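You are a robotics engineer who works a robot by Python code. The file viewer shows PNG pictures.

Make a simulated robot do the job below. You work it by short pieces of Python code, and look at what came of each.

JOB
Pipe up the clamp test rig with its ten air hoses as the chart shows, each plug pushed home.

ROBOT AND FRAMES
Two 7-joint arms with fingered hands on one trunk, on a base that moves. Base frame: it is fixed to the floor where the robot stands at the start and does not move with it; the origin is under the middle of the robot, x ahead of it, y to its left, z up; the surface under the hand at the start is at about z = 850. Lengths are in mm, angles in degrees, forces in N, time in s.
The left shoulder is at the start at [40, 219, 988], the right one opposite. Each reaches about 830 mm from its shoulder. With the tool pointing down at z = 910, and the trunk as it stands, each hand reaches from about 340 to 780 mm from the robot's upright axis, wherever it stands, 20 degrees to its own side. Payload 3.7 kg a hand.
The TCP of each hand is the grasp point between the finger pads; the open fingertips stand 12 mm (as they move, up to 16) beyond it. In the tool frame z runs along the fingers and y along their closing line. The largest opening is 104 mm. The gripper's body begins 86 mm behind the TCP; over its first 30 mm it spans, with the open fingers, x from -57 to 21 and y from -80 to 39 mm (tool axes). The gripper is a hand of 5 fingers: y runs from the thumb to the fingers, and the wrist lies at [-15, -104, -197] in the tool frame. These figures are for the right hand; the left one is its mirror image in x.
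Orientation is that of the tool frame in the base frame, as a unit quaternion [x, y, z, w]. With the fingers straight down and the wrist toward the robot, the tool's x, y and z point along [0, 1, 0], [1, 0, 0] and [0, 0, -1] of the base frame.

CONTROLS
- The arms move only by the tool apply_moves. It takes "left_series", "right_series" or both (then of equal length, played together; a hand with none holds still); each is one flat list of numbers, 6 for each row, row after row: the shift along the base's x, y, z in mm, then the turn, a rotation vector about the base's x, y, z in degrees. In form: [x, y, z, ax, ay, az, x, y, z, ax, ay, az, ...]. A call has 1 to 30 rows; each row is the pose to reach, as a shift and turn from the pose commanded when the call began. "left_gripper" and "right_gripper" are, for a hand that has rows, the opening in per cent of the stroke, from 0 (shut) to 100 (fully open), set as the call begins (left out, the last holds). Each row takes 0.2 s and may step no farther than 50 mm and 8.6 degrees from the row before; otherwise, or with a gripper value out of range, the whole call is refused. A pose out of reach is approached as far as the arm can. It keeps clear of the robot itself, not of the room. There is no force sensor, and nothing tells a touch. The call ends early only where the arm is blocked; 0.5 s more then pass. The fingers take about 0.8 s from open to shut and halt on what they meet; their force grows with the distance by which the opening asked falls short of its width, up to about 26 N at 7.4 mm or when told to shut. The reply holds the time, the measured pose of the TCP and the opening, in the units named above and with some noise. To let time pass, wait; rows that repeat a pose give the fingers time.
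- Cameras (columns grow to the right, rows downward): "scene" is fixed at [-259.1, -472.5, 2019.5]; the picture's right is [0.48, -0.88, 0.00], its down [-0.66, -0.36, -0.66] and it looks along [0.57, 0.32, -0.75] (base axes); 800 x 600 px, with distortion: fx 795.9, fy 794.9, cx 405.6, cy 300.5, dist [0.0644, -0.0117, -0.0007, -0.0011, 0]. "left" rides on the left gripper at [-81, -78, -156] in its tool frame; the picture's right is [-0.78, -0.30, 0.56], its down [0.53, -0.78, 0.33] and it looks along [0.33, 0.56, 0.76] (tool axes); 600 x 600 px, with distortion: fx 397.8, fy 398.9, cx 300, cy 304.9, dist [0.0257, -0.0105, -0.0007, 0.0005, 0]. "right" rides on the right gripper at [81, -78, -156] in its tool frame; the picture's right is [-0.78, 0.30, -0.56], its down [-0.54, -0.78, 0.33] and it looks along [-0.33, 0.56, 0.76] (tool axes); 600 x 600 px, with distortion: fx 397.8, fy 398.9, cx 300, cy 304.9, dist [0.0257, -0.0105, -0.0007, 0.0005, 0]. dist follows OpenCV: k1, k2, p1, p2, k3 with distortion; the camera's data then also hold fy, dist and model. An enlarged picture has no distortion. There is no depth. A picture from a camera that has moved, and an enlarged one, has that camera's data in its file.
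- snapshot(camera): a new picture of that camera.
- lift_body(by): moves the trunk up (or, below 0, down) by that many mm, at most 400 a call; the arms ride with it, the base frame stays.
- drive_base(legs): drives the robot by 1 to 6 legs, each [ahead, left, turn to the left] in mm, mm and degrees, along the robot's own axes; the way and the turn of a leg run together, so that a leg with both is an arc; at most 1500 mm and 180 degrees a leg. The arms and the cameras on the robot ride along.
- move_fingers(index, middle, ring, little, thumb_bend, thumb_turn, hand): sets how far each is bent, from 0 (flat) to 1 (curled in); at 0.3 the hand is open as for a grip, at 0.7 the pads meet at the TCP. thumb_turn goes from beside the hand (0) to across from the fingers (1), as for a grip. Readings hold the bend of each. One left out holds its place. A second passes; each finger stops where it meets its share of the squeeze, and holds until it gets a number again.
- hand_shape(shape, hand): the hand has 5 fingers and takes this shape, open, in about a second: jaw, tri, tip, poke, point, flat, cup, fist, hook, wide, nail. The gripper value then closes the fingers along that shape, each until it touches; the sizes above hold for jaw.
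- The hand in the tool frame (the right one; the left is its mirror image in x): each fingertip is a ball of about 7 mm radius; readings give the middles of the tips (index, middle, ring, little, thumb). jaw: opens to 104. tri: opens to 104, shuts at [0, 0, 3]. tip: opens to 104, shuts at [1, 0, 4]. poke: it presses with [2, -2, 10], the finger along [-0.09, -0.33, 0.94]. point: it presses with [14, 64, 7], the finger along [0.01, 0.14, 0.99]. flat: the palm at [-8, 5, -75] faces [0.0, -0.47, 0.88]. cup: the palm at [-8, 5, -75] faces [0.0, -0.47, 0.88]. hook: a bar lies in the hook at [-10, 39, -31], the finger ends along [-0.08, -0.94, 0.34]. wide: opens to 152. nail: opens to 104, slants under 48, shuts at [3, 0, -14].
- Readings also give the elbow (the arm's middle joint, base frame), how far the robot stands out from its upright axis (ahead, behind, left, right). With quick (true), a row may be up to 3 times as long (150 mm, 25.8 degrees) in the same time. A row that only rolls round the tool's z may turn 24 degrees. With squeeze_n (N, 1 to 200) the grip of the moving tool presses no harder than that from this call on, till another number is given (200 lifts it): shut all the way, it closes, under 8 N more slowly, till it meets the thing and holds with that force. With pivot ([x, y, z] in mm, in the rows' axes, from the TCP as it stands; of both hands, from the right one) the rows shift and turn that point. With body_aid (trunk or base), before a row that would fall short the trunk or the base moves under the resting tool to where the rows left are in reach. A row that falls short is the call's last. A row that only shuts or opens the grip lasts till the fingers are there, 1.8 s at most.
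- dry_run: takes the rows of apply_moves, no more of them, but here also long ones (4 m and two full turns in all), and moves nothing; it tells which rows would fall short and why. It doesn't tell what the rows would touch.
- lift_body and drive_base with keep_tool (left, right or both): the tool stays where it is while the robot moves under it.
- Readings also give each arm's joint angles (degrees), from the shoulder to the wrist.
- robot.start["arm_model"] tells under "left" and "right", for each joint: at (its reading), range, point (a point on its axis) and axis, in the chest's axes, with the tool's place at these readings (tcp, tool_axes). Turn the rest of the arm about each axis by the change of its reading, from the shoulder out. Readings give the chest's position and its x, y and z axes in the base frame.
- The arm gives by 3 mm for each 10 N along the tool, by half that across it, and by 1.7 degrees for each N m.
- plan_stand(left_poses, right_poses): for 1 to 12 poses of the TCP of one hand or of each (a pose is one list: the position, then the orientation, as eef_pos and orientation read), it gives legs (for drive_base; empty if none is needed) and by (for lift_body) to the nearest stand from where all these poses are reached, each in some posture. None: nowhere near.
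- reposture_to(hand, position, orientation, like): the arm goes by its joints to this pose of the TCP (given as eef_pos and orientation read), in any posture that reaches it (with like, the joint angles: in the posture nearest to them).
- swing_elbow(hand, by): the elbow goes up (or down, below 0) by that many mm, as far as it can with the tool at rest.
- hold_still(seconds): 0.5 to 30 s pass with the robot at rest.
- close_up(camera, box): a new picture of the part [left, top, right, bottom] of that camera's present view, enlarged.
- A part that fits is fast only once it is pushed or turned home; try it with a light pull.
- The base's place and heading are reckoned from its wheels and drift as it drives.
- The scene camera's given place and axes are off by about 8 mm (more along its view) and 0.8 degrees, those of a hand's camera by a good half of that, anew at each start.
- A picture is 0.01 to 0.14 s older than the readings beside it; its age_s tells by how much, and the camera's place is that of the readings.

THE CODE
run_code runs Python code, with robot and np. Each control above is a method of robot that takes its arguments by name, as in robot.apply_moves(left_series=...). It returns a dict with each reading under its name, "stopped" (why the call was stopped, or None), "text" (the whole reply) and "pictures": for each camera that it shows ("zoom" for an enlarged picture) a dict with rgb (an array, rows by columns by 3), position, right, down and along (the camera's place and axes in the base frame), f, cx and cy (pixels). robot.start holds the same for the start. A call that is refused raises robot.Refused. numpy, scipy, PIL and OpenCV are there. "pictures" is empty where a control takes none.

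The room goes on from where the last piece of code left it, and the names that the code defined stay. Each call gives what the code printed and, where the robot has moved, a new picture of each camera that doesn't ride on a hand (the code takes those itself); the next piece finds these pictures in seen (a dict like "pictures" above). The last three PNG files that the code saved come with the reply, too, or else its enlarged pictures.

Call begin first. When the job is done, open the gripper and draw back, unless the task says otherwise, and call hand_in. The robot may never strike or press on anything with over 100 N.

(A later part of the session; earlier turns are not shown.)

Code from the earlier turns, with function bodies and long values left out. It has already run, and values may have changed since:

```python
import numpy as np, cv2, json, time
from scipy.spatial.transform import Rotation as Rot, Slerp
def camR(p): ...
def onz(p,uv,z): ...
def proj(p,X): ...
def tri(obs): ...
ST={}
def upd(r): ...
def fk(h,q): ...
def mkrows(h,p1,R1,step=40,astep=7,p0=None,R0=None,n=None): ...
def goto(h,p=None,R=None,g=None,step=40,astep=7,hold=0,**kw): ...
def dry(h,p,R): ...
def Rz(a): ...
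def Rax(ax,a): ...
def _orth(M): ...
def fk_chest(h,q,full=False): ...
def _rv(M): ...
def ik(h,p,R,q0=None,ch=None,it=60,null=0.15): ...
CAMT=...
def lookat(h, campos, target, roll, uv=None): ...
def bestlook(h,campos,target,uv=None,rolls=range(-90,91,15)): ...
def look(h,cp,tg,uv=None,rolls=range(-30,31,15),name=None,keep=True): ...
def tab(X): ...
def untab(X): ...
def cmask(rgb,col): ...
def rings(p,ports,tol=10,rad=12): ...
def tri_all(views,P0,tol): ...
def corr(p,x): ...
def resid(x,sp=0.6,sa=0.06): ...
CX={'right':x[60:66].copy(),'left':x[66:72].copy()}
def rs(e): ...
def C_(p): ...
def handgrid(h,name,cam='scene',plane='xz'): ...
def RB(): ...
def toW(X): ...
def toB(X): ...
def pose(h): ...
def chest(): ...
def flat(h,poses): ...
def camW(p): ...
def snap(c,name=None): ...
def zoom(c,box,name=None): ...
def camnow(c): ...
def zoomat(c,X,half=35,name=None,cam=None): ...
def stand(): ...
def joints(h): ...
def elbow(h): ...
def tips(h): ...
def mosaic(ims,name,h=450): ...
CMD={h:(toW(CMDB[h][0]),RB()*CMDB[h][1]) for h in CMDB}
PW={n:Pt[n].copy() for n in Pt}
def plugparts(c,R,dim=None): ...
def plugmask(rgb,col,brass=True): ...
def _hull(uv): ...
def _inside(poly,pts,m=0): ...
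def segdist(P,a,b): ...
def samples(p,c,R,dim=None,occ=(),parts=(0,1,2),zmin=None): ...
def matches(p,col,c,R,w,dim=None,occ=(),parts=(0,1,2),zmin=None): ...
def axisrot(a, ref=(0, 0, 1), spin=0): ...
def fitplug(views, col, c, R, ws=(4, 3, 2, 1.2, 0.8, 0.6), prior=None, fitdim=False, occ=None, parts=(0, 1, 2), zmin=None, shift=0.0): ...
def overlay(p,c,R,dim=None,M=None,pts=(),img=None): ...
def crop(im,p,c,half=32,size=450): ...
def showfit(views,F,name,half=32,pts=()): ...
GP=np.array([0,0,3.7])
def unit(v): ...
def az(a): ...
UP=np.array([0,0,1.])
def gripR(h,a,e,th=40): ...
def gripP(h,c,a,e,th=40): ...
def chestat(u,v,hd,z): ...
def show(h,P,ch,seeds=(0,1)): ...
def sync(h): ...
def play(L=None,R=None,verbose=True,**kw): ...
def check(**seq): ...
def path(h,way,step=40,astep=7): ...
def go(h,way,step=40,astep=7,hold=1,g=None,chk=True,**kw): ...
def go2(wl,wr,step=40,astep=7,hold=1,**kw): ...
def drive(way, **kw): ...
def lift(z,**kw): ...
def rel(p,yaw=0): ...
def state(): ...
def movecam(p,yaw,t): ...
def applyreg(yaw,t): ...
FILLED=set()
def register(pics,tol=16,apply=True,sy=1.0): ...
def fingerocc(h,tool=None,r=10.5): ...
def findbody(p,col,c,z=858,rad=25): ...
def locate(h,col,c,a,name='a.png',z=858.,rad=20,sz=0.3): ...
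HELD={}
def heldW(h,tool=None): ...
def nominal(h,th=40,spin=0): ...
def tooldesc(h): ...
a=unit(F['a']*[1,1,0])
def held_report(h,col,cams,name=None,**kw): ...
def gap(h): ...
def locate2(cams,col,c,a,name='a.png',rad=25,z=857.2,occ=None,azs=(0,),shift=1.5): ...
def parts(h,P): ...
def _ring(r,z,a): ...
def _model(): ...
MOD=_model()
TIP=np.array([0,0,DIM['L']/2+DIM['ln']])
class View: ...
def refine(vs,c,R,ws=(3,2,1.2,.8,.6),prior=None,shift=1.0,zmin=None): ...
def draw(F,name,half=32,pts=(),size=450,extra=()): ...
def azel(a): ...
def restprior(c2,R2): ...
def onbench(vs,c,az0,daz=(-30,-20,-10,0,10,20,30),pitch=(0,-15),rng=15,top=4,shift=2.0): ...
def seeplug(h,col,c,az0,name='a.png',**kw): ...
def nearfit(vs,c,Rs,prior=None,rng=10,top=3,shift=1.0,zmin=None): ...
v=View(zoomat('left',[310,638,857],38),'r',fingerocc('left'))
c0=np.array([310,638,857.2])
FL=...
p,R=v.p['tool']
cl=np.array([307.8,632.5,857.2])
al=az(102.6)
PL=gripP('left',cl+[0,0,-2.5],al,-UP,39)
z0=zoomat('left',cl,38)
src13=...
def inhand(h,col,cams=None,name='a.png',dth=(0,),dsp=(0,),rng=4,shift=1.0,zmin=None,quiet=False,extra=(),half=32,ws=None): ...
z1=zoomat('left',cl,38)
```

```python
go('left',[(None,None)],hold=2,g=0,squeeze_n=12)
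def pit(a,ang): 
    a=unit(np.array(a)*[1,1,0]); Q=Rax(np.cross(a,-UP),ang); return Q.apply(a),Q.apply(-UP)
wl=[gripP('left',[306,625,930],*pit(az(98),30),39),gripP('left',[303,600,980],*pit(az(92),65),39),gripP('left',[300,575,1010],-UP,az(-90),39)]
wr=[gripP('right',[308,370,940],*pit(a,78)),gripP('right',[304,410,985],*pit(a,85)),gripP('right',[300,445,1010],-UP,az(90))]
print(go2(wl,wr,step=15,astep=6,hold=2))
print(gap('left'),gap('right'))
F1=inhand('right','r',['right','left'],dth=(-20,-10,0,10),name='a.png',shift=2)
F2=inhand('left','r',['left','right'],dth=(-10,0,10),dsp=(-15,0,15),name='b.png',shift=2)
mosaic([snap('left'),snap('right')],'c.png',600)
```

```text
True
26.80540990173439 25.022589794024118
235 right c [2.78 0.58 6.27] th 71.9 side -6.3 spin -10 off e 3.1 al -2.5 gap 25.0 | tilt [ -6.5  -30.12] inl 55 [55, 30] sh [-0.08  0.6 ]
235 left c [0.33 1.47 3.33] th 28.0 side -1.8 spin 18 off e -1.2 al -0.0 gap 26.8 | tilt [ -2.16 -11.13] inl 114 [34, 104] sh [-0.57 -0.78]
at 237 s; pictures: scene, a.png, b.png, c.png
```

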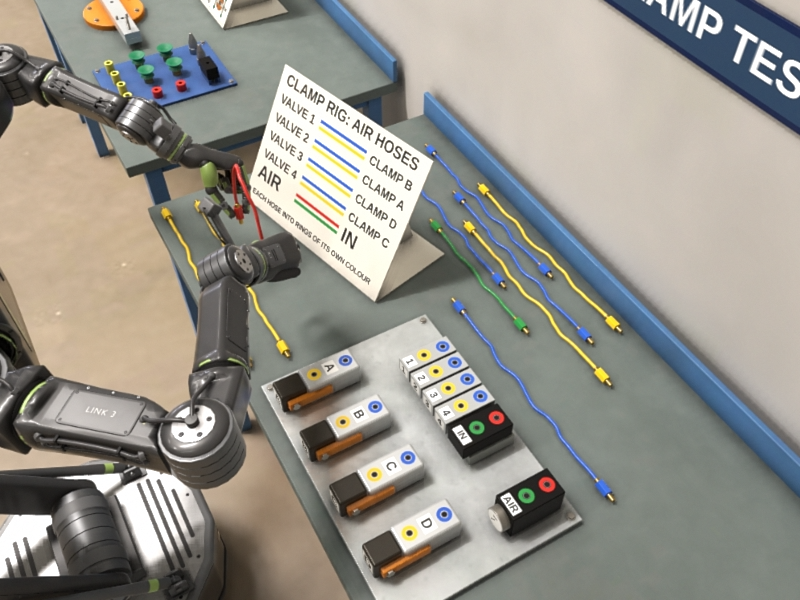

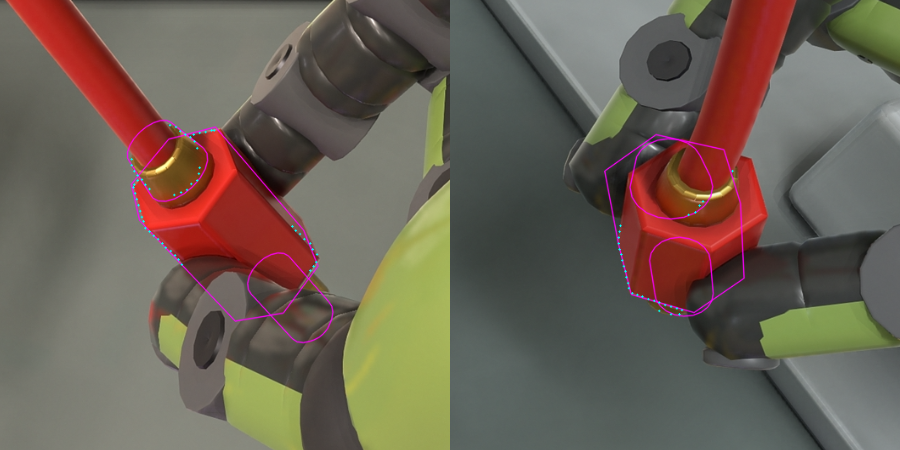

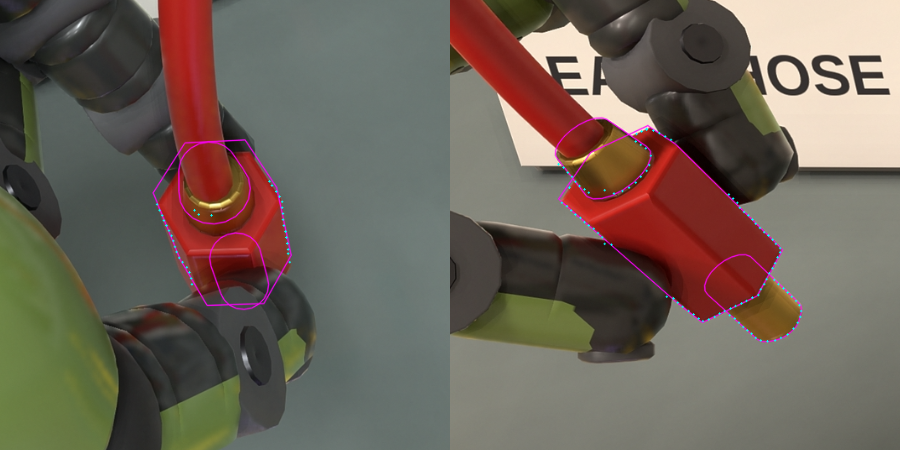

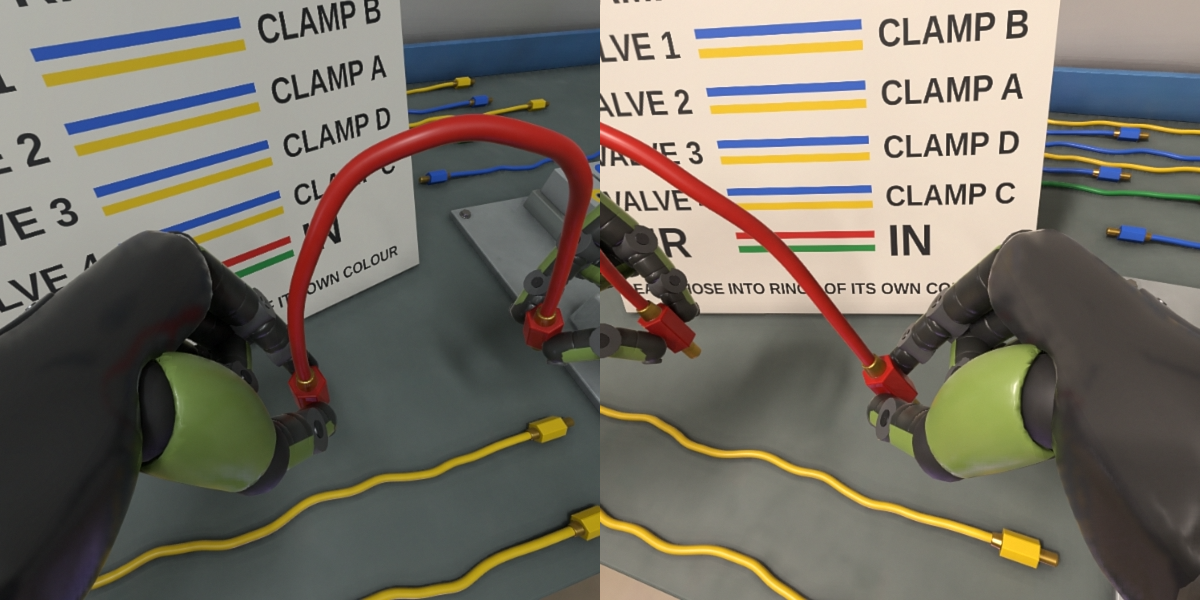

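```python
src14=r'''
def nearfit(vs,c,Rs,prior=None,rng=10,top=3,shift=1.0,zmin=None,rng2=7):
    co=vs[0].coarse(np.array(c,float),Rs,rng)
    Fs=[refine(vs[:1],c1,R,prior=prior,ws=(2,1.2,.8),zmin=zmin) for sc,c1,R in co[:top]]
    F=max(Fs,key=lambda F:F['inl'])
    for v in vs[1:]:
        v.sh=np.zeros(2); sc,c1,R=v.coarse(F['c'],[F['R']],rng2)[0]; v.sh=-(c1-F['c'])@v.C[:,:2]
    return refine(vs,F['c'],F['R'],prior=prior,shift=shift,ws=(2,2,1.2,.8,.6) if len(vs)>1 else (1,.6),zmin=zmin)
def inhand(h,col,cams=None,name='a.png',dth=(0,),dsp=(0,),rng=4,shift=1.0,zmin=None,quiet=False,extra=(),half=32,top=2):
    if cams is None: cams=[h]
    tool=pose(h); c,Q=heldW(h,tool); oc=fingerocc(h,tool,r=8.5)
    vs=[View(zoomat(k,c,36),col,oc+(fingerocc(k) if k not in (h,'scene') else [])) for k in cams]
    T=tips(h); m=(T[0]+T[4])/2; Ti=tool[1].inv(); c0,Q0=HELD[h]; a0=Q0.apply([0,0,1]); Tm=Ti.as_matrix()
    def pr(c2,R2):
        cl=Tm@(c2-tool[0]); a=Tm@R2.as_matrix()[:,2]; return [(cl[1]-m[1])/1.0,(cl[0]-c0[0])/2.5,(cl[2]-c0[2])/2.5,(a[1]-a0[1]*0.5)/0.07]
    s=-1 if h=='right' else 1
    F=nearfit(vs,c,[Rax(tool[1].apply([0,1,0]),s*d)*Q*Rz(sp) for d in dth for sp in dsp],prior=pr,rng=rng,shift=shift,zmin=zmin,top=top)
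    HELD[h]=(Ti.apply(F['c']-tool[0]),Ti*F['R']); c,Q=HELD[h]; a=Q.apply([0,0,1]); e=unit(np.cross([0,1,0],a))*(1 if h=='right' else -1)
    if not quiet: print('%.0f'%ST['clock'],h,tooldesc(h),'off e %.1f al %.1f gap %.1f'%((c-m)@e,(c-m)@a,gap(h)),'| tilt',F['a'][:2]*57.3,'inl',F['inl'],F['n'],'sh',F['sh'][1:].ravel())
    if name: draw(F,name,half,extra=extra)
    return F
_cam0={}
def camnow(c):
    if c=='scene':
        p=dict(robot.start['pictures']['scene']); p['cam']='scene'; return camW(p)
    p,R=pose(c); t,C=CAMT[c]; M=R.as_matrix()@C
    q=dict(position=p+R.apply(t),right=M[:,0],down=M[:,1],along=M[:,2],f=397.8,fy=398.9,cx=300.,cy=304.9,dist=[0.0257,-0.0105,-0.0007,0.0005,0])
    return corr(q,CX[c])
'''
exec(src14)
for k in range(3):
    t0=time.time()
    F1=inhand('right','r',['right','left'],dth=(-12,-6,0),name='a.png',shift=1.5)
    F2=inhand('left','r',['left','right'],dth=(-6,0,6),name='b.png',shift=1.5); print(time.time()-t0)
    if k<2: upd(robot.hold_still(seconds=10))
```

```text
235 right c [ 3.82 -0.29  4.66] th 67.2 side -5.3 spin -15 off e 2.2 al -3.7 gap 25.0 | tilt [ -5.43 -26.07] inl 55 [69, 49] sh [-0.27  0.23]
235 left c [0.76 1.76 4.  ] th 27.7 side -1.8 spin 17 off e -1.3 al 0.8 gap 26.8 | tilt [ -2.1  -11.38] inl 131 [35, 111] sh [-0.07 -0.59]
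5.51780366897583
247 right c [ 4.4  -0.53  3.67] th 67.1 side -5.9 spin -15 off e 1.5 al -4.6 gap 25.0 | tilt [ -6.1  -25.98] inl 54 [61, 50] sh [ 0.39 -0.1 ]
247 left c [0.78 1.41 4.14] th 26.3 side -2.8 spin 15 off e -1.3 al 0.8 gap 26.8 | tilt [ -3.12 -12.78] inl 126 [36, 110] sh [-0.25 -0.16]
7.164554834365845
259 right c [ 4.28 -0.63  4.01] th 68.3 side -5.9 spin -17 off e 1.7 al -4.4 gap 25.0 | tilt [ -6.07 -27.08] inl 52 [52, 40] sh [0.07 0.03]
259 left c [1.12 1.06 4.3 ] th 23.4 side -0.2 spin 12 off e -2.0 al 1.5 gap 24.4 | tilt [ -0.56 -15.66] inl 115 [34, 89] sh [0.03 0.86]
5.2636213302612305
at 260 s; pictures: scene, a.png, b.png
```

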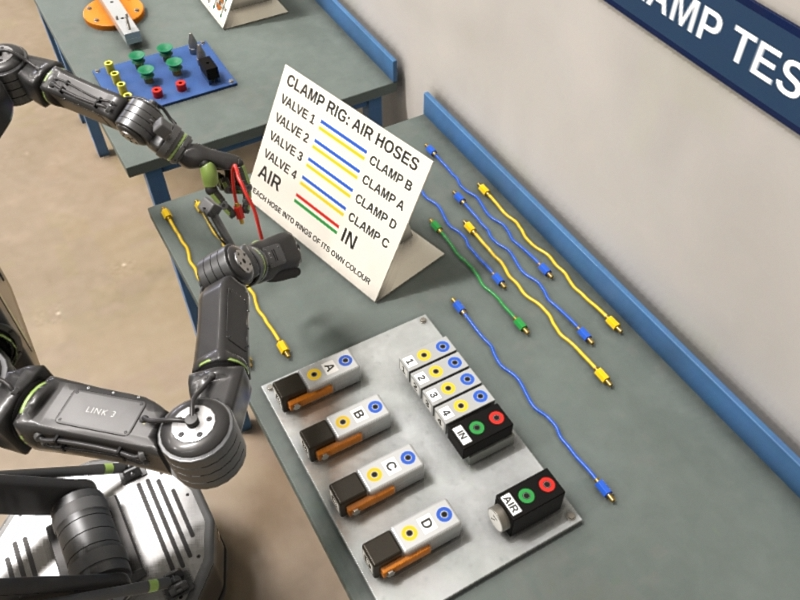

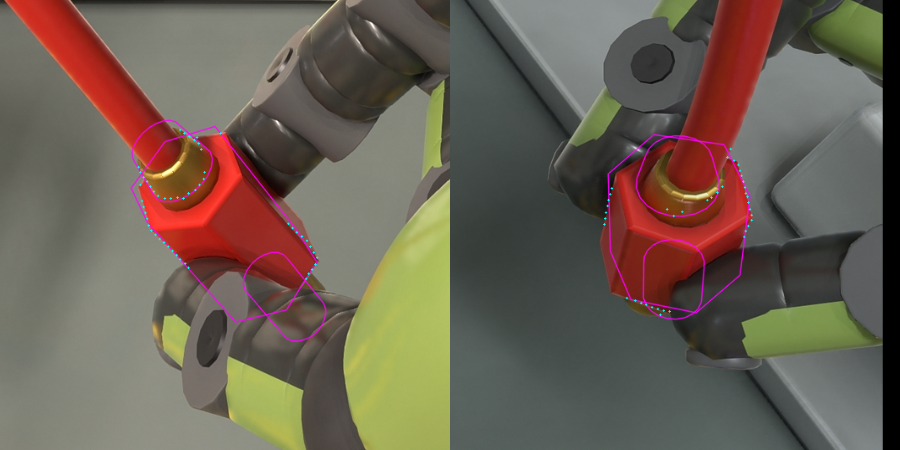

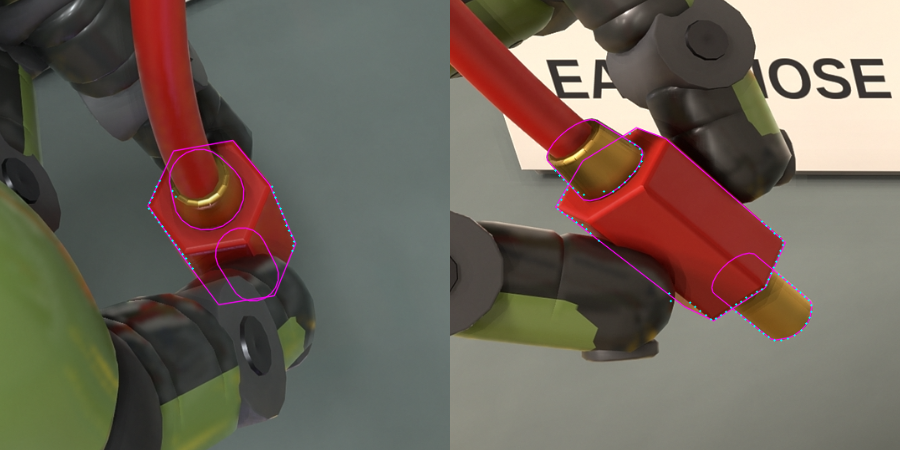

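```python
src15=r'''
def multifit(vs,c,Rs,prior=None,rng=6,top=5,shift=1.0,zmin=None):
    cos=[]
    for v in vs:
        v.sh=np.zeros(2); co=v.coarse(np.array(c,float),Rs,rng); cos.append({id(o[2]):o for o in co})
    order=sorted(Rs,key=lambda R:-sum(co[id(R)][0] for co in cos)); Fs=[]
    for R in order[:top]:
        c1=cos[0][id(R)][1]
        if len(vs)>1:
            A=np.eye(3)*0.08; b=0.08*c1
            for v,co in zip(vs,cos):
                X=co[id(R)][1]; d=unit(X-v.o); M=np.eye(3)-np.outer(d,d); wgt=5 if v is vs[0] else 1; A=A+M*wgt; b=b+M@X*wgt
            c1=np.linalg.solve(A,b)
            for v,co in zip(vs[1:],cos[1:]):
                X=co[id(R)][1]; Y1=(c1-v.o)@v.C; Y2=(X-v.o)@v.C; v.sh=Y1[:2]-Y2[:2]/Y2[2]*Y1[2]
        Fs.append(refine(vs,c1,R,prior=prior,ws=(2.5,1.6,1.1,.8,.6),zmin=zmin,shift=shift))
    return max(Fs,key=lambda F:F['inl'])
def inhand(h,col,cams=None,name='a.png',dth=(0,),dsp=(0,),rng=5,shift=1.0,zmin=None,quiet=False,extra=(),half=32,top=3,reset=False,pics=None):
    if cams is None: cams=[h]
    if reset:
        c,Q=HELD[h]; a=Q.apply([0,0,1]); HELD[h]=(GP.copy(),axisrot(a*[1,0,1],ref=Q.apply([0,1,0])))
    tool=pose(h); c,Q=heldW(h,tool); oc=fingerocc(h,tool,r=8.5)
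    if pics is None: pics=[zoomat(k,c,36) for k in cams]
    vs=[View(p,col,oc+(fingerocc(k) if k not in (h,'scene') else [])) for k,p in zip(cams,pics)]
    T=tips(h); m=(T[0]+T[4])/2; Ti=tool[1].inv(); c0,Q0=HELD[h]; a0=Q0.apply([0,0,1]); Tm=Ti.as_matrix()
    def pr(c2,R2):
        cl=Tm@(c2-tool[0]); a=Tm@R2.as_matrix()[:,2]; return [(cl[1]-m[1])/1.0,(cl[0]-c0[0])/2.5,(cl[2]-c0[2])/2.5,(a[1]-a0[1]*0.5)/0.07]
    s=-1 if h=='right' else 1
    F=multifit(vs,c,[Rax(tool[1].apply([0,1,0]),s*d)*Q*Rz(sp) for d in dth for sp in dsp],prior=pr,rng=rng,shift=shift,zmin=zmin,top=top)
    HELD[h]=(Ti.apply(F['c']-tool[0]),Ti*F['R']); c,Q=HELD[h]; a=Q.apply([0,0,1]); e=unit(np.cross([0,1,0],a))*(1 if h=='right' else -1)
    if not quiet: print('%.0f'%ST['clock'],h,tooldesc(h),'off e %.1f al %.1f gap %.1f'%((c-m)@e,(c-m)@a,gap(h)),'| tilt',F['a'][:2]*57.3,'inl',F['inl'],F['n'],'sh',F['sh'][1:].ravel())
    if name: draw(F,name,half,extra=extra)
    return F
'''
exec(src15)
t0=time.time()
F1=inhand('right','r',['right','left'],dth=(-15,-10,-5,0,5),dsp=(-15,0,15,30),name='a.png',shift=1.5,reset=True,top=5); print(time.time()-t0)
F2=inhand('left','r',['left','right'],dth=(-5,0,5),dsp=(-15,0,15,30),name='b.png',shift=1.5,reset=True,top=5); print(time.time()-t0)
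```

```text
259 right c [3.14 0.25 5.11] th 64.7 side -0.6 spin -9 off e 2.4 al -2.8 gap 25.0 | tilt [ -0.74 -24.  ] inl 95 [45, 53] sh [-0.6  -0.43]
2.3945038318634033
259 left c [1.08 1.02 4.18] th 23.4 side -0.2 spin 12 off e -2.0 al 1.4 gap 24.4 | tilt [ -0.54 -15.59] inl 114 [34, 92] sh [-0.1   0.83]
4.54399561882019
at 260 s; pictures: a.png, b.png
```

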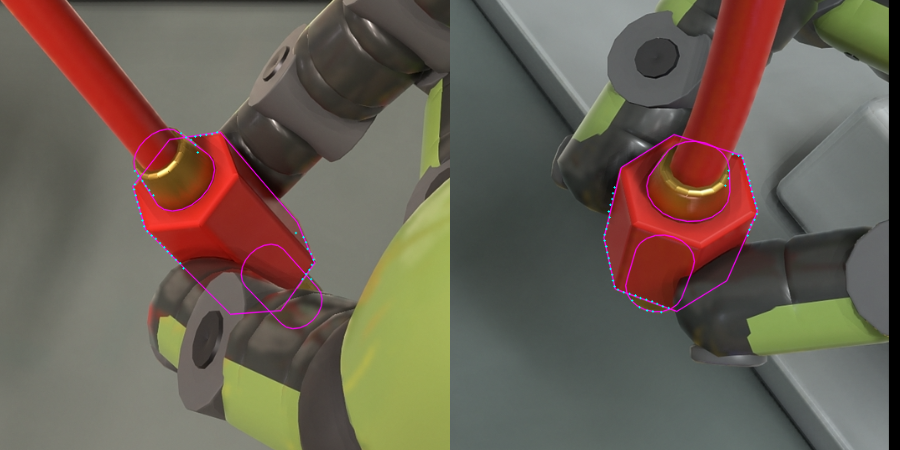

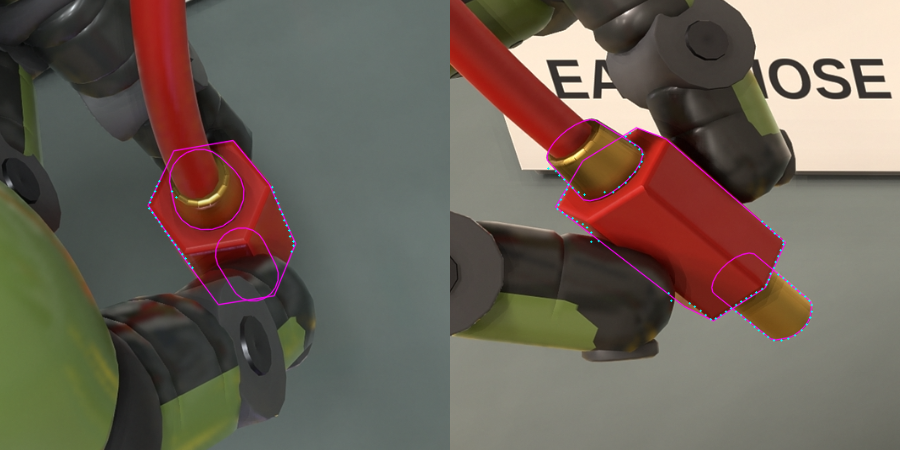

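```python
go('left',[(CMD['left'][0]+[0,-20,110],None)],step=15,hold=2)
for k in range(3):
    F1=inhand('right','r',['right','left'],dth=(-10,-5,0),name='a.png',shift=1.5)
    F2=inhand('left','r',['left'],dth=(-5,0,5,10),name='b.png',shift=1.5)
    if k<2: upd(robot.hold_still(seconds=10))
mosaic([snap('left'),snap('right')],'c.png',600)
```

```text
262 right c [ 3.57 -0.33  4.09] th 60.3 side -1.1 spin -13 off e 2.0 al -3.5 gap 25.0 | tilt [ -1.19 -19.94] inl 83 [47, 47] sh [0.5  2.22]
262 left c [0.52 1.45 3.26] th 31.7 side 0.7 spin 12 off e -1.8 al 0.6 gap 24.4 | tilt [ 0.36 -7.34] inl 30 [30] sh []
272 right c [3.27 0.18 4.31] th 59.2 side -2.2 spin -10 off e 2.1 al -3.1 gap 25.0 | tilt [ -2.29 -18.89] inl 83 [46, 45] sh [-0.34 -0.07]
272 left c [-0.4   0.3   1.21] th 37.8 side 3.6 spin 3 off e -2.3 al -1.3 gap 24.4 | tilt [ 3.26 -1.26] inl 25 [30] sh []
282 right c [3.12 0.32 4.32] th 57.3 side -2.2 spin -9 off e 2.1 al -2.9 gap 25.0 | tilt [ -2.32 -17.08] inl 78 [44, 45] sh [-0.69 -0.39]
282 left c [-2.29  0.82 -1.39] th 45.5 side -3.1 spin -3 off e -3.0 al -4.3 gap 24.4 | tilt [-3.45  6.44] inl 40 [47] sh []
at 284 s; pictures: scene, a.png, b.png, c.png
```

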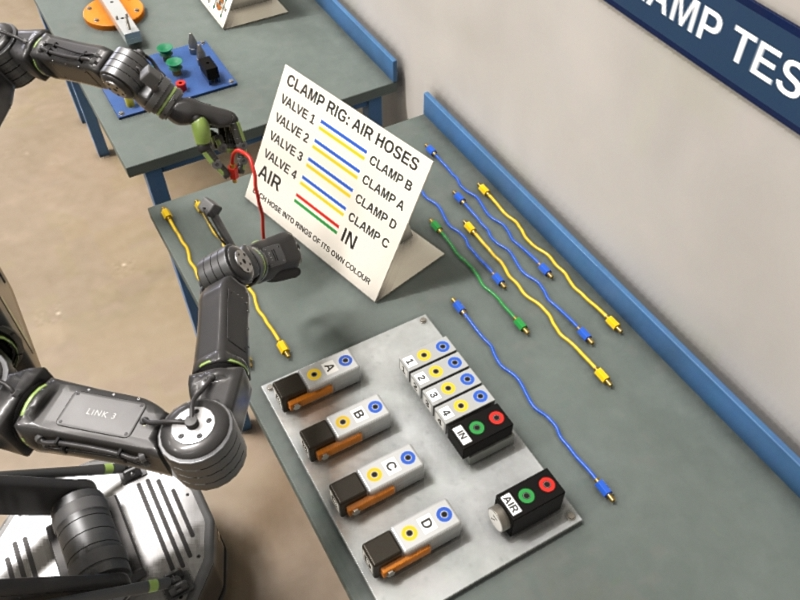

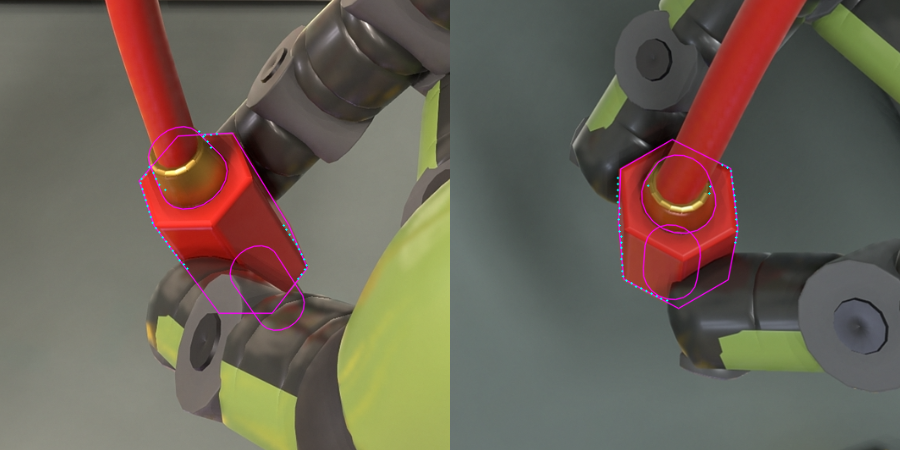

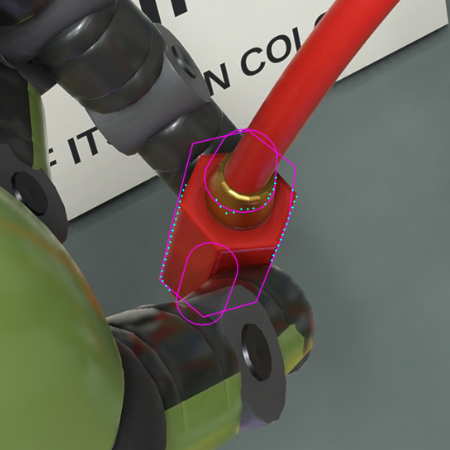

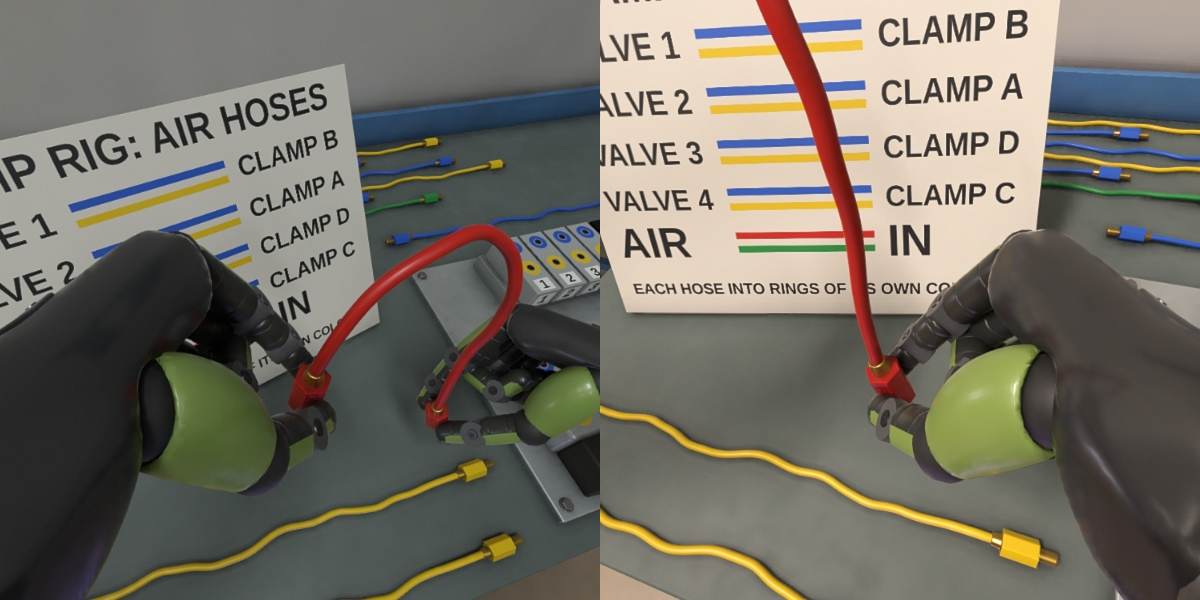

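```python
go2([([300,575,1050],None)],[([300,440,1030],None)],step=20)
r=drive([(-200,-70,0),(-150,-70,0)])
print(gap('left'),gap('right'))
pL=snap('left');pR=snap('right'); mosaic([pL,pR],'c.png',600)
out=register([pL,pR],tol=20); state()
```

```text
stand [-149.26  -73.63   -0.25]
24.445244936387933 25.33160081795069
reg [['Dy', 'Db', 'Sg', 'Sr'], ['Cy', 'Cb', 'Dy', 'Db', '2b', '3y', '3b', '4y', '4b', 'Ig']] [ 0.17 -1.95 -3.33] res 1.32
stand [-151.01  -78.6    -0.08] chest z 1129.5
left [ 357.48   -1.6  1048.7 ] cmd [ 356.06   -0.43 1048.97] q [104.   53.5 -94.9 114.   78.9 -44.6  81.4] open 12.3 elbow [  92.85  382.33 1177.4 ]
right [ 353.02 -135.29 1028.1 ] cmd [ 352.96 -135.79 1028.77] q [  98.9   50.6  -92.6  116.9 -113.    46.2  -86.8] open 5.3 elbow [ 107.19 -531.73 1161.9 ]
at 294 s; pictures: scene, c.png
```

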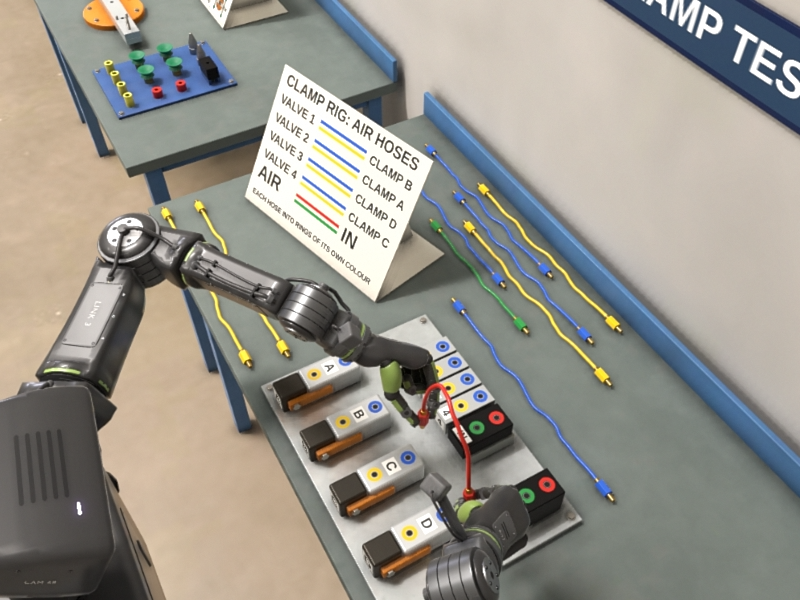

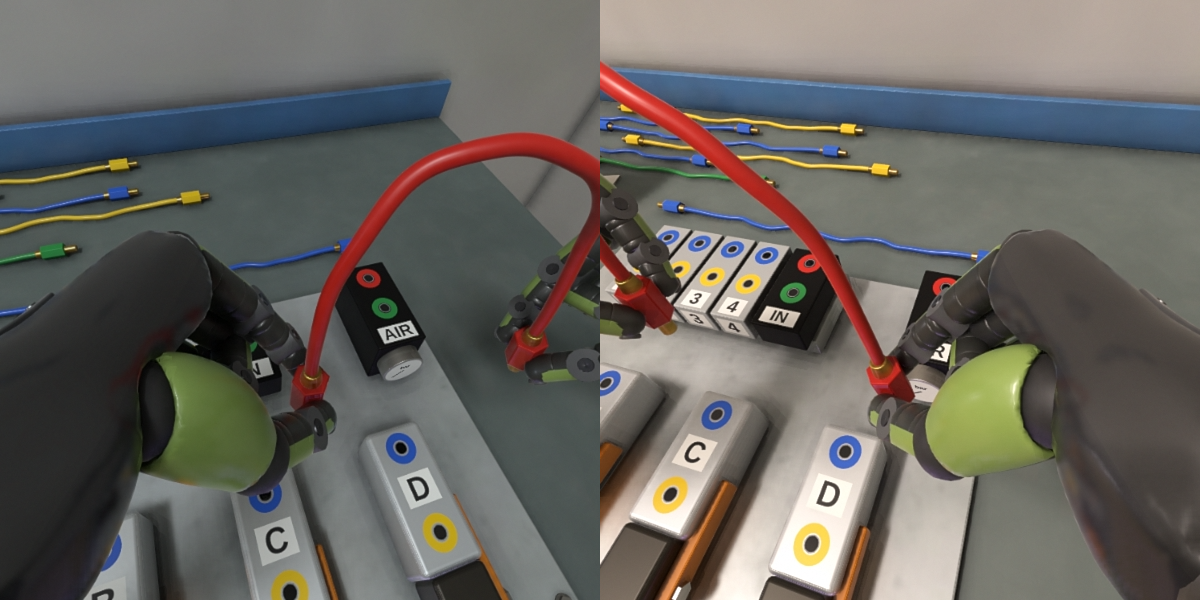

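```python
src16=r'''
RO,RI=12.0,6.0
def ringmask(rgb,col):
    hsv=cv2.cvtColor(cv2.GaussianBlur(np.asarray(rgb).astype(np.uint8),(0,0),0.8),cv2.COLOR_RGB2HSV).astype(int); H,S_,V_=hsv[...,0],hsv[...,1],hsv[...,2]
    if col=='b': m=(H>102)&(H<122)&(S_>75)&(V_>40)
    if col=='y': m=(H>17)&(H<33)&(S_>85)&(V_>60)
    if col=='r': m=((H<8)|(H>172))&(S_>110)&(V_>70)
    if col=='g': m=(H>55)&(H<82)&(S_>75)&(V_>50)
    return cv2.GaussianBlur(m.astype(np.float32),(0,0),1.0)
def ringfix(p,hide=(),occ=(),ws=(4,2.5,1.5,.9,.6),sp=1.2,sa=0.2,fitr=False,target=None):
    C=camR(p); o=np.array(p['position'],float); f=p['f']; cc=np.array([p['cx'],p['cy']]); Hh,W=p['rgb'].shape[:2]; ms={}
    an=np.linspace(0,2*np.pi,60,endpoint=False); U0=np.c_[np.cos(an),np.sin(an),0*an]; U1=U0[::2]
    def uv(X): Y=(X-o)@C; return Y[...,:2]/Y[...,2:]*f+cc
    vis=[n for n,X in PW.items() if ((X-o)@C)[2]>40 and -60<uv(X)[0]<W+60 and -60<uv(X)[1]<Hh+60]
    if not vis: return p,dict(n=0,inl=0,x=np.zeros(6),nt=0)
    piv=PW[target] if target else np.mean([PW[n] for n in vis],0); xs=np.zeros(6); dr=np.zeros(2); o0=o.copy(); C0=C.copy()
    for w in ws:
        rows=[]; hulls=[]
        for X in list(hide)+[PW[n]+[0,0,12.05]+MOD[0]*[1.15,1.15,-1] for n in vis if n in FILLED]:
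            u=uv(X); hulls.append(u[_hull(u)])
        for n in vis:
            if n[-1] not in ms: ms[n[-1]]=ringmask(p['rgb'],n[-1])
            sc=f/((PW[n]-o)@C)[2]
            for k,(U,r,sg) in enumerate(((U0,RO+dr[0],1),(U1,RI+dr[1],-1))):
                if k==1 and n in FILLED: continue
                X=PW[n]+U*r; q=uv(X); tg=uv(X+np.cross(UP,U)*0.1)-q; nn=np.c_[tg[:,1],-tg[:,0]]; nn/=np.linalg.norm(nn,axis=1)[:,None]
                nn*=(np.sign((nn*(q-uv(PW[n]))).sum(1))*sg)[:,None]
                ok=(q[:,0]>3)&(q[:,1]>3)&(q[:,0]<W-4)&(q[:,1]<Hh-4)
                for hl in hulls: ok&=~_inside(hl,q,1.5*sc)
                for A,B,rr in occ: ok&=segdist(q,uv(A),uv(B))>rr*f/max(30,((A-o)@C)[2])
                if not ok.any(): continue
                X,q,nn,Uk=X[ok],q[ok],nn[ok],U[ok]; Wd=int(w*sc)+2; ts=np.arange(-Wd,Wd+1,1.0); xy=(q[:,None]+ts[None,:,None]*nn[:,None]).astype(np.float32)
                val=cv2.remap(ms[n[-1]],xy[...,0],xy[...,1],cv2.INTER_LINEAR,borderMode=cv2.BORDER_REPLICATE)
                cr=(val[:,:-1]>=.5)&(val[:,1:]<.5); tt=np.where(cr,ts[None,:-1]+(val[:,:-1]-.5)/np.maximum(val[:,:-1]-val[:,1:],1e-6),1e6)
                tb=tt[np.arange(len(q)),np.abs(tt).argmin(1)]; ok=tb<1e5
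                rows.append(np.c_[X-Uk*dr[k],q+np.where(ok,tb,0)[:,None]*nn,nn,Uk,np.full(len(q),k),np.full(len(q),n==target)][ok])
        M=np.concatenate(rows) if rows else np.zeros((0,12))
        if len(M)<8: return p,dict(n=len(M),inl=0,x=np.zeros(6),nt=0)
        sg=max(0.15,w/5); k=M[:,10].astype(int)
        for it in range(3):
            X=M[:,:3]+M[:,7:10]*dr[k][:,None]; Y=(X-o)@C; u=Y[:,:2]/Y[:,2:]; n=M[:,5:7]; r=((u*f+cc-M[:,3:5])*n).sum(1)*Y[:,2]/f
            g=np.c_[n,-(n*u).sum(1)]@C.T; J=np.zeros((len(M),8)); J[:,:3]=-g; J[:,3:6]=-np.cross(X-piv,g)*np.pi/180
            J[np.arange(len(M)),6+k]=(g*M[:,7:10]).sum(1)
            wt=1/(1+(r/sg)**2)/0.16; pw=np.r_[[1/sp**2]*3,[1/sa**2]*3,[0.1 if fitr else 1/0.05**2]*2]
            x=np.linalg.solve((J*wt[:,None]).T@J+np.diag(pw),-(J*wt[:,None]).T@r-pw*np.r_[xs,dr]); xs=xs+x[:6]; dr=dr+x[6:]
            Q=Rot.from_rotvec(np.radians(xs[3:])).as_matrix(); o=piv+Q@(o0-piv)+xs[:3]; C=Q@C0
    q=dict(p); q['position']=o; q['right'],q['down'],q['along']=C.T; q['ringpts']=M[np.abs(r)<0.3,3:5]
    if 'tool' in p: q['tool']=(piv+Q@(p['tool'][0]-piv)+xs[:3],Rot.from_matrix(Q)*p['tool'][1])
    return q,dict(n=len(M),inl=int((np.abs(r)<0.3).sum()),x=xs,dr=dr,nt=int(((np.abs(r)<0.3)&(M[:,11]>0)).sum()))
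'''
exec(src16)
for k,X in (('right',PW['Cb']+[-20,0,0]),('right',PW['3y']+[15,0,0]),('left',PW['Sg']+[15,0,0]),('left',PW['Db']-[30,0,0]),('scene',PW['Ig'])):
    t0=time.time(); p=zoomat(k,X,60); q,inf=ringfix(p,fitr=True); print(k,inf,time.time()-t0)
```

```text
right {'n': 180, 'inl': 180, 'x': array([ 1.02,  0.43, -1.29, -0.  , -0.03,  0.06]), 'dr': array([-0.01, -0.03]), 'nt': 0} 2.6068055629730225
right {'n': 575, 'inl': 573, 'x': array([ 0.8 ,  0.58, -1.58, -0.04,  0.  ,  0.02]), 'dr': array([ 0.  , -0.07]), 'nt': 0} 0.930004358291626
left {'n': 180, 'inl': 180, 'x': array([2.43, 1.74, 1.  , 0.01, 0.01, 0.06]), 'dr': array([ 0.2, -0.3]), 'nt': 0} 0.8692970275878906
left {'n': 180, 'inl': 180, 'x': array([2.67, 1.02, 0.38, 0.  , 0.02, 0.1 ]), 'dr': array([ 0.02, -0.09]), 'nt': 0} 0.7132494449615479
scene {'n': 508, 'inl': 418, 'x': array([-0.08,  0.17, -0.1 , -0.  ,  0.03,  0.01]), 'dr': array([ 0.06, -0.17]), 'nt': 0} 1.2833702564239502
at 295 s; pictures: 417_zoom.png, 418_zoom.png, 419_zoom.png
```

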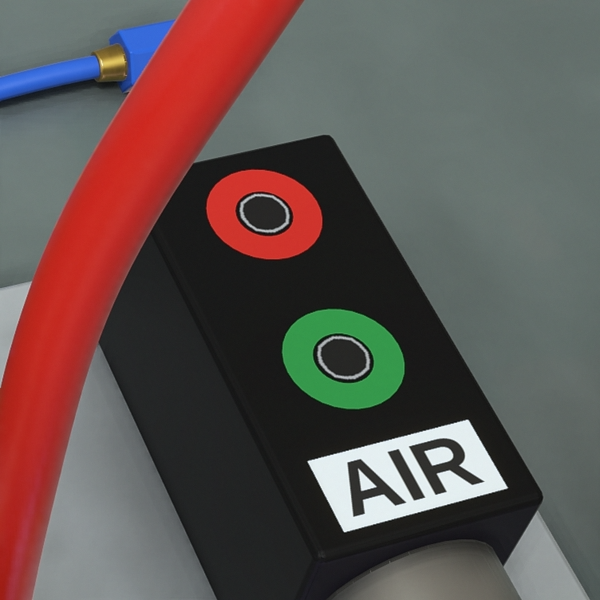

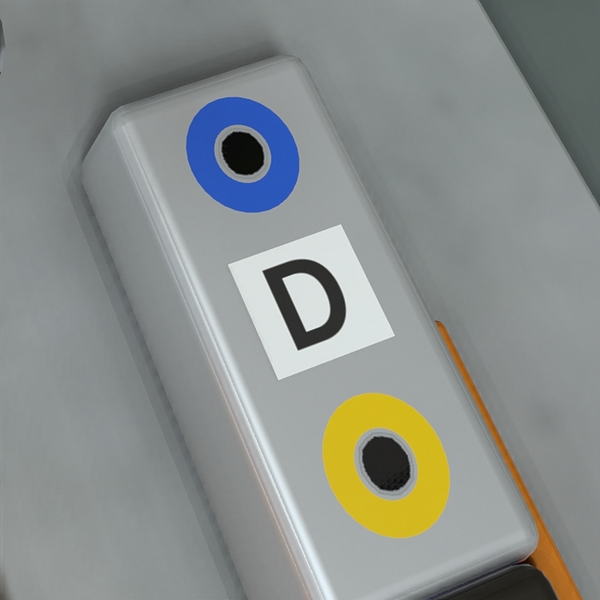

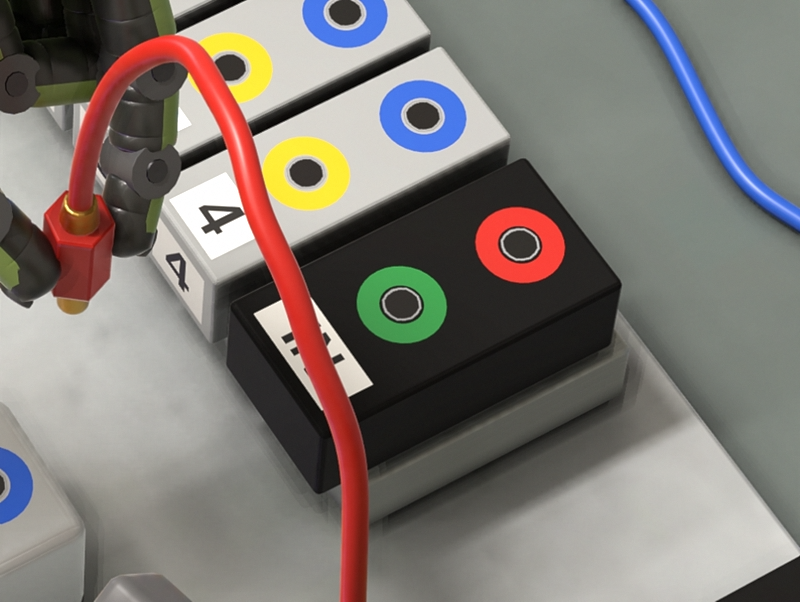

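```python
src17=r'''
def minrot(a,b):
    a=unit(a);b=unit(b); v=np.cross(a,b); s=np.linalg.norm(v)
    return Rot.identity() if s<1e-9 else Rot.from_rotvec(v/s*np.arctan2(s,a@b))
def holdpose(h,tip,eaz,a=-UP):
    # tool pose that puts the held plug's tip there, along a, with the hand coming from opposite eaz
    c,Q=HELD[h]; at=Q.apply([0,0,1]); et=unit(np.cross([0,1,0],at))*(1 if h=='right' else -1)
    a=unit(a); e=az(eaz); e=unit(e-a*(a@e))
    R=Rot.from_matrix(np.array([a,e,np.cross(a,e)]).T@np.array([at,et,np.cross(at,et)]))
    return np.array(tip,float)-R.apply(c+Q.apply(TIP)),R
LAST={}
def measure(h,col,port,cams,name='a.png',dth=(0,),dsp=(0,),rng=4,quiet=False,top=2,shift=0.5,fast=False,half=32):
    tool=pose(h); c,Q=heldW(h,tool); oc=fingerocc(h,tool,r=8.5); X=PW[port]; mid=(c+X)/2; hf=max(42,np.linalg.norm(c-X)/2+25)
    ps=[zoomat(k,mid,hf) for k in cams]; vs=[]; infs=[]
    hide=[c+Q.apply(m*1.15) for m in MOD]
    for k,p in zip(cams,ps):
        o2=oc+(fingerocc(k) if k not in (h,'scene') else [])
        q,inf=ringfix(p,hide,[(A,B,r+1.5) for A,B,r in o2],target=port,sp=1.5 if k!='scene' else 0.3,sa=0.2 if k!='scene' else 0.03); infs.append(inf)
        v=View(q,col,o2)
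        if True:
            # the ring of the same colour is not the plug: blank it outside the plug's neighbourhood
            v.ringpoly=[]
        vs.append(v)
    if cams[0]==h and infs[0]['inl']>=20: tool=vs[0].p['tool']
    c,Q=heldW(h,tool); T=tips(h); m=(T[0]+T[4])/2; Ti=tool[1].inv(); c0,Q0=HELD[h]; a0=Q0.apply([0,0,1]); Tm=Ti.as_matrix()
    def pr(c2,R2):
        cl=Tm@(c2-tool[0]); a=Tm@R2.as_matrix()[:,2]; return [(cl[1]-c0[1])/1.0,(cl[0]-c0[0])/1.5,(cl[2]-c0[2])/1.5,(a[1]-a0[1])/0.05]
    s=-1 if h=='right' else 1
    if fast: F=refine(vs,c,Q,prior=pr,shift=shift,zmin=X[2]+0.5,ws=(2,1.3,.9,.6))
    else: F=multifit(vs,c,[Rax(tool[1].apply([0,1,0]),s*d)*Q*Rz(sp) for d in dth for sp in dsp],prior=pr,rng=rng,shift=shift,zmin=X[2]+0.5,top=top)
    HELD[h]=(Ti.apply(F['c']-tool[0]),Ti*F['R']); F['cmd']=CMD[h]; F['port']=port; F['tool']=tool; LAST[h]=F
    if not quiet:
        print('%.0f'%ST['clock'],h,port,'tip',F['tip']-X,'tilt',F['a'][:2]*57.3,'|',tooldesc(h),'gap %.1f'%gap(h),'inl',F['inl'],F['n'],'sh',F['sh'][1:].ravel(),'rings',[(i['inl'],i['nt']) for i in infs],'tool-cmd',tool[0]-CMD[h][0])
    if name: draw(F,name,half,pts=[X])
    return F
def aim(h,dz,off=(0,0),gain=1.0,tilt=True,a=-UP):
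    F=LAST[h]; X=PW[F['port']]+[off[0],off[1],dz]; Q=minrot(F['a'],a) if tilt else Rot.identity()
    Q=Rot.from_rotvec(Q.as_rotvec()*gain); pc,Rc=F['cmd']
    return X+Q.apply(pc-F['tip']),Q*Rc
'''
exec(src17)
F1=inhand('right','r',['right','left'],dth=(-5,0,5),dsp=(-10,0,10),name=None,shift=1.5)
F2=inhand('left','r',['left','right'],dth=(-10,-5,0,5,10),dsp=(-15,0,15),name=None,shift=1.5,reset=True,top=4)
print(go2([holdpose('left',PW['Ir']+[0,0,30],-90)],[holdpose('right',PW['Sr']+[0,0,35],90)],step=20,hold=2))
F2=measure('left','r','Ir',['left','right'],dth=(-5,0,5),name='a.png')
F1=measure('right','r','Sr',['right','left','scene'],dth=(-5,0,5),name='b.png')
mosaic([snap('left'),snap('right')],'c.png',600)
```

```text
294 right c [ 2.19 -0.24  2.32] th 54.1 side -2.4 spin -6 off e -0.1 al -2.6 gap 25.3 | tilt [ -2.84 -14.13] inl 108 [47, 63] sh [-0.58 -1.77]
294 left c [-0.44 -1.05  3.3 ] th 39.1 side -1.5 spin 4 off e -1.0 al 0.3 gap 24.4 | tilt [-1.86 -0.01] inl 118 [25, 107] sh [1.39 0.5 ]
True
298 left Ir tip [ 2.53  2.96 25.64] tilt [-0.1   0.35] | c [ 0.48 -0.55  4.1 ] th 39.3 side -1.5 spin 5 gap 24.4 inl 106 [29, 87] sh [-0.03  0.01] rings [(65, 0), (307, 89)] tool-cmd [ 2.03  2.6  -3.16]
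298 right Sr tip [-0.17  0.21 33.66] tilt [ 0.1  -1.24] | c [2.39 0.85 4.27] th 55.5 side -2.4 spin -7 gap 25.3 inl 134 [39, 81, 36] sh [ 0.26  0.06 -0.1   0.31] rings [(51, 0), (151, 81), (66, 10)] tool-cmd [-1.37 -0.95 -0.41]
at 298 s; pictures: scene, a.png, b.png, c.png
```

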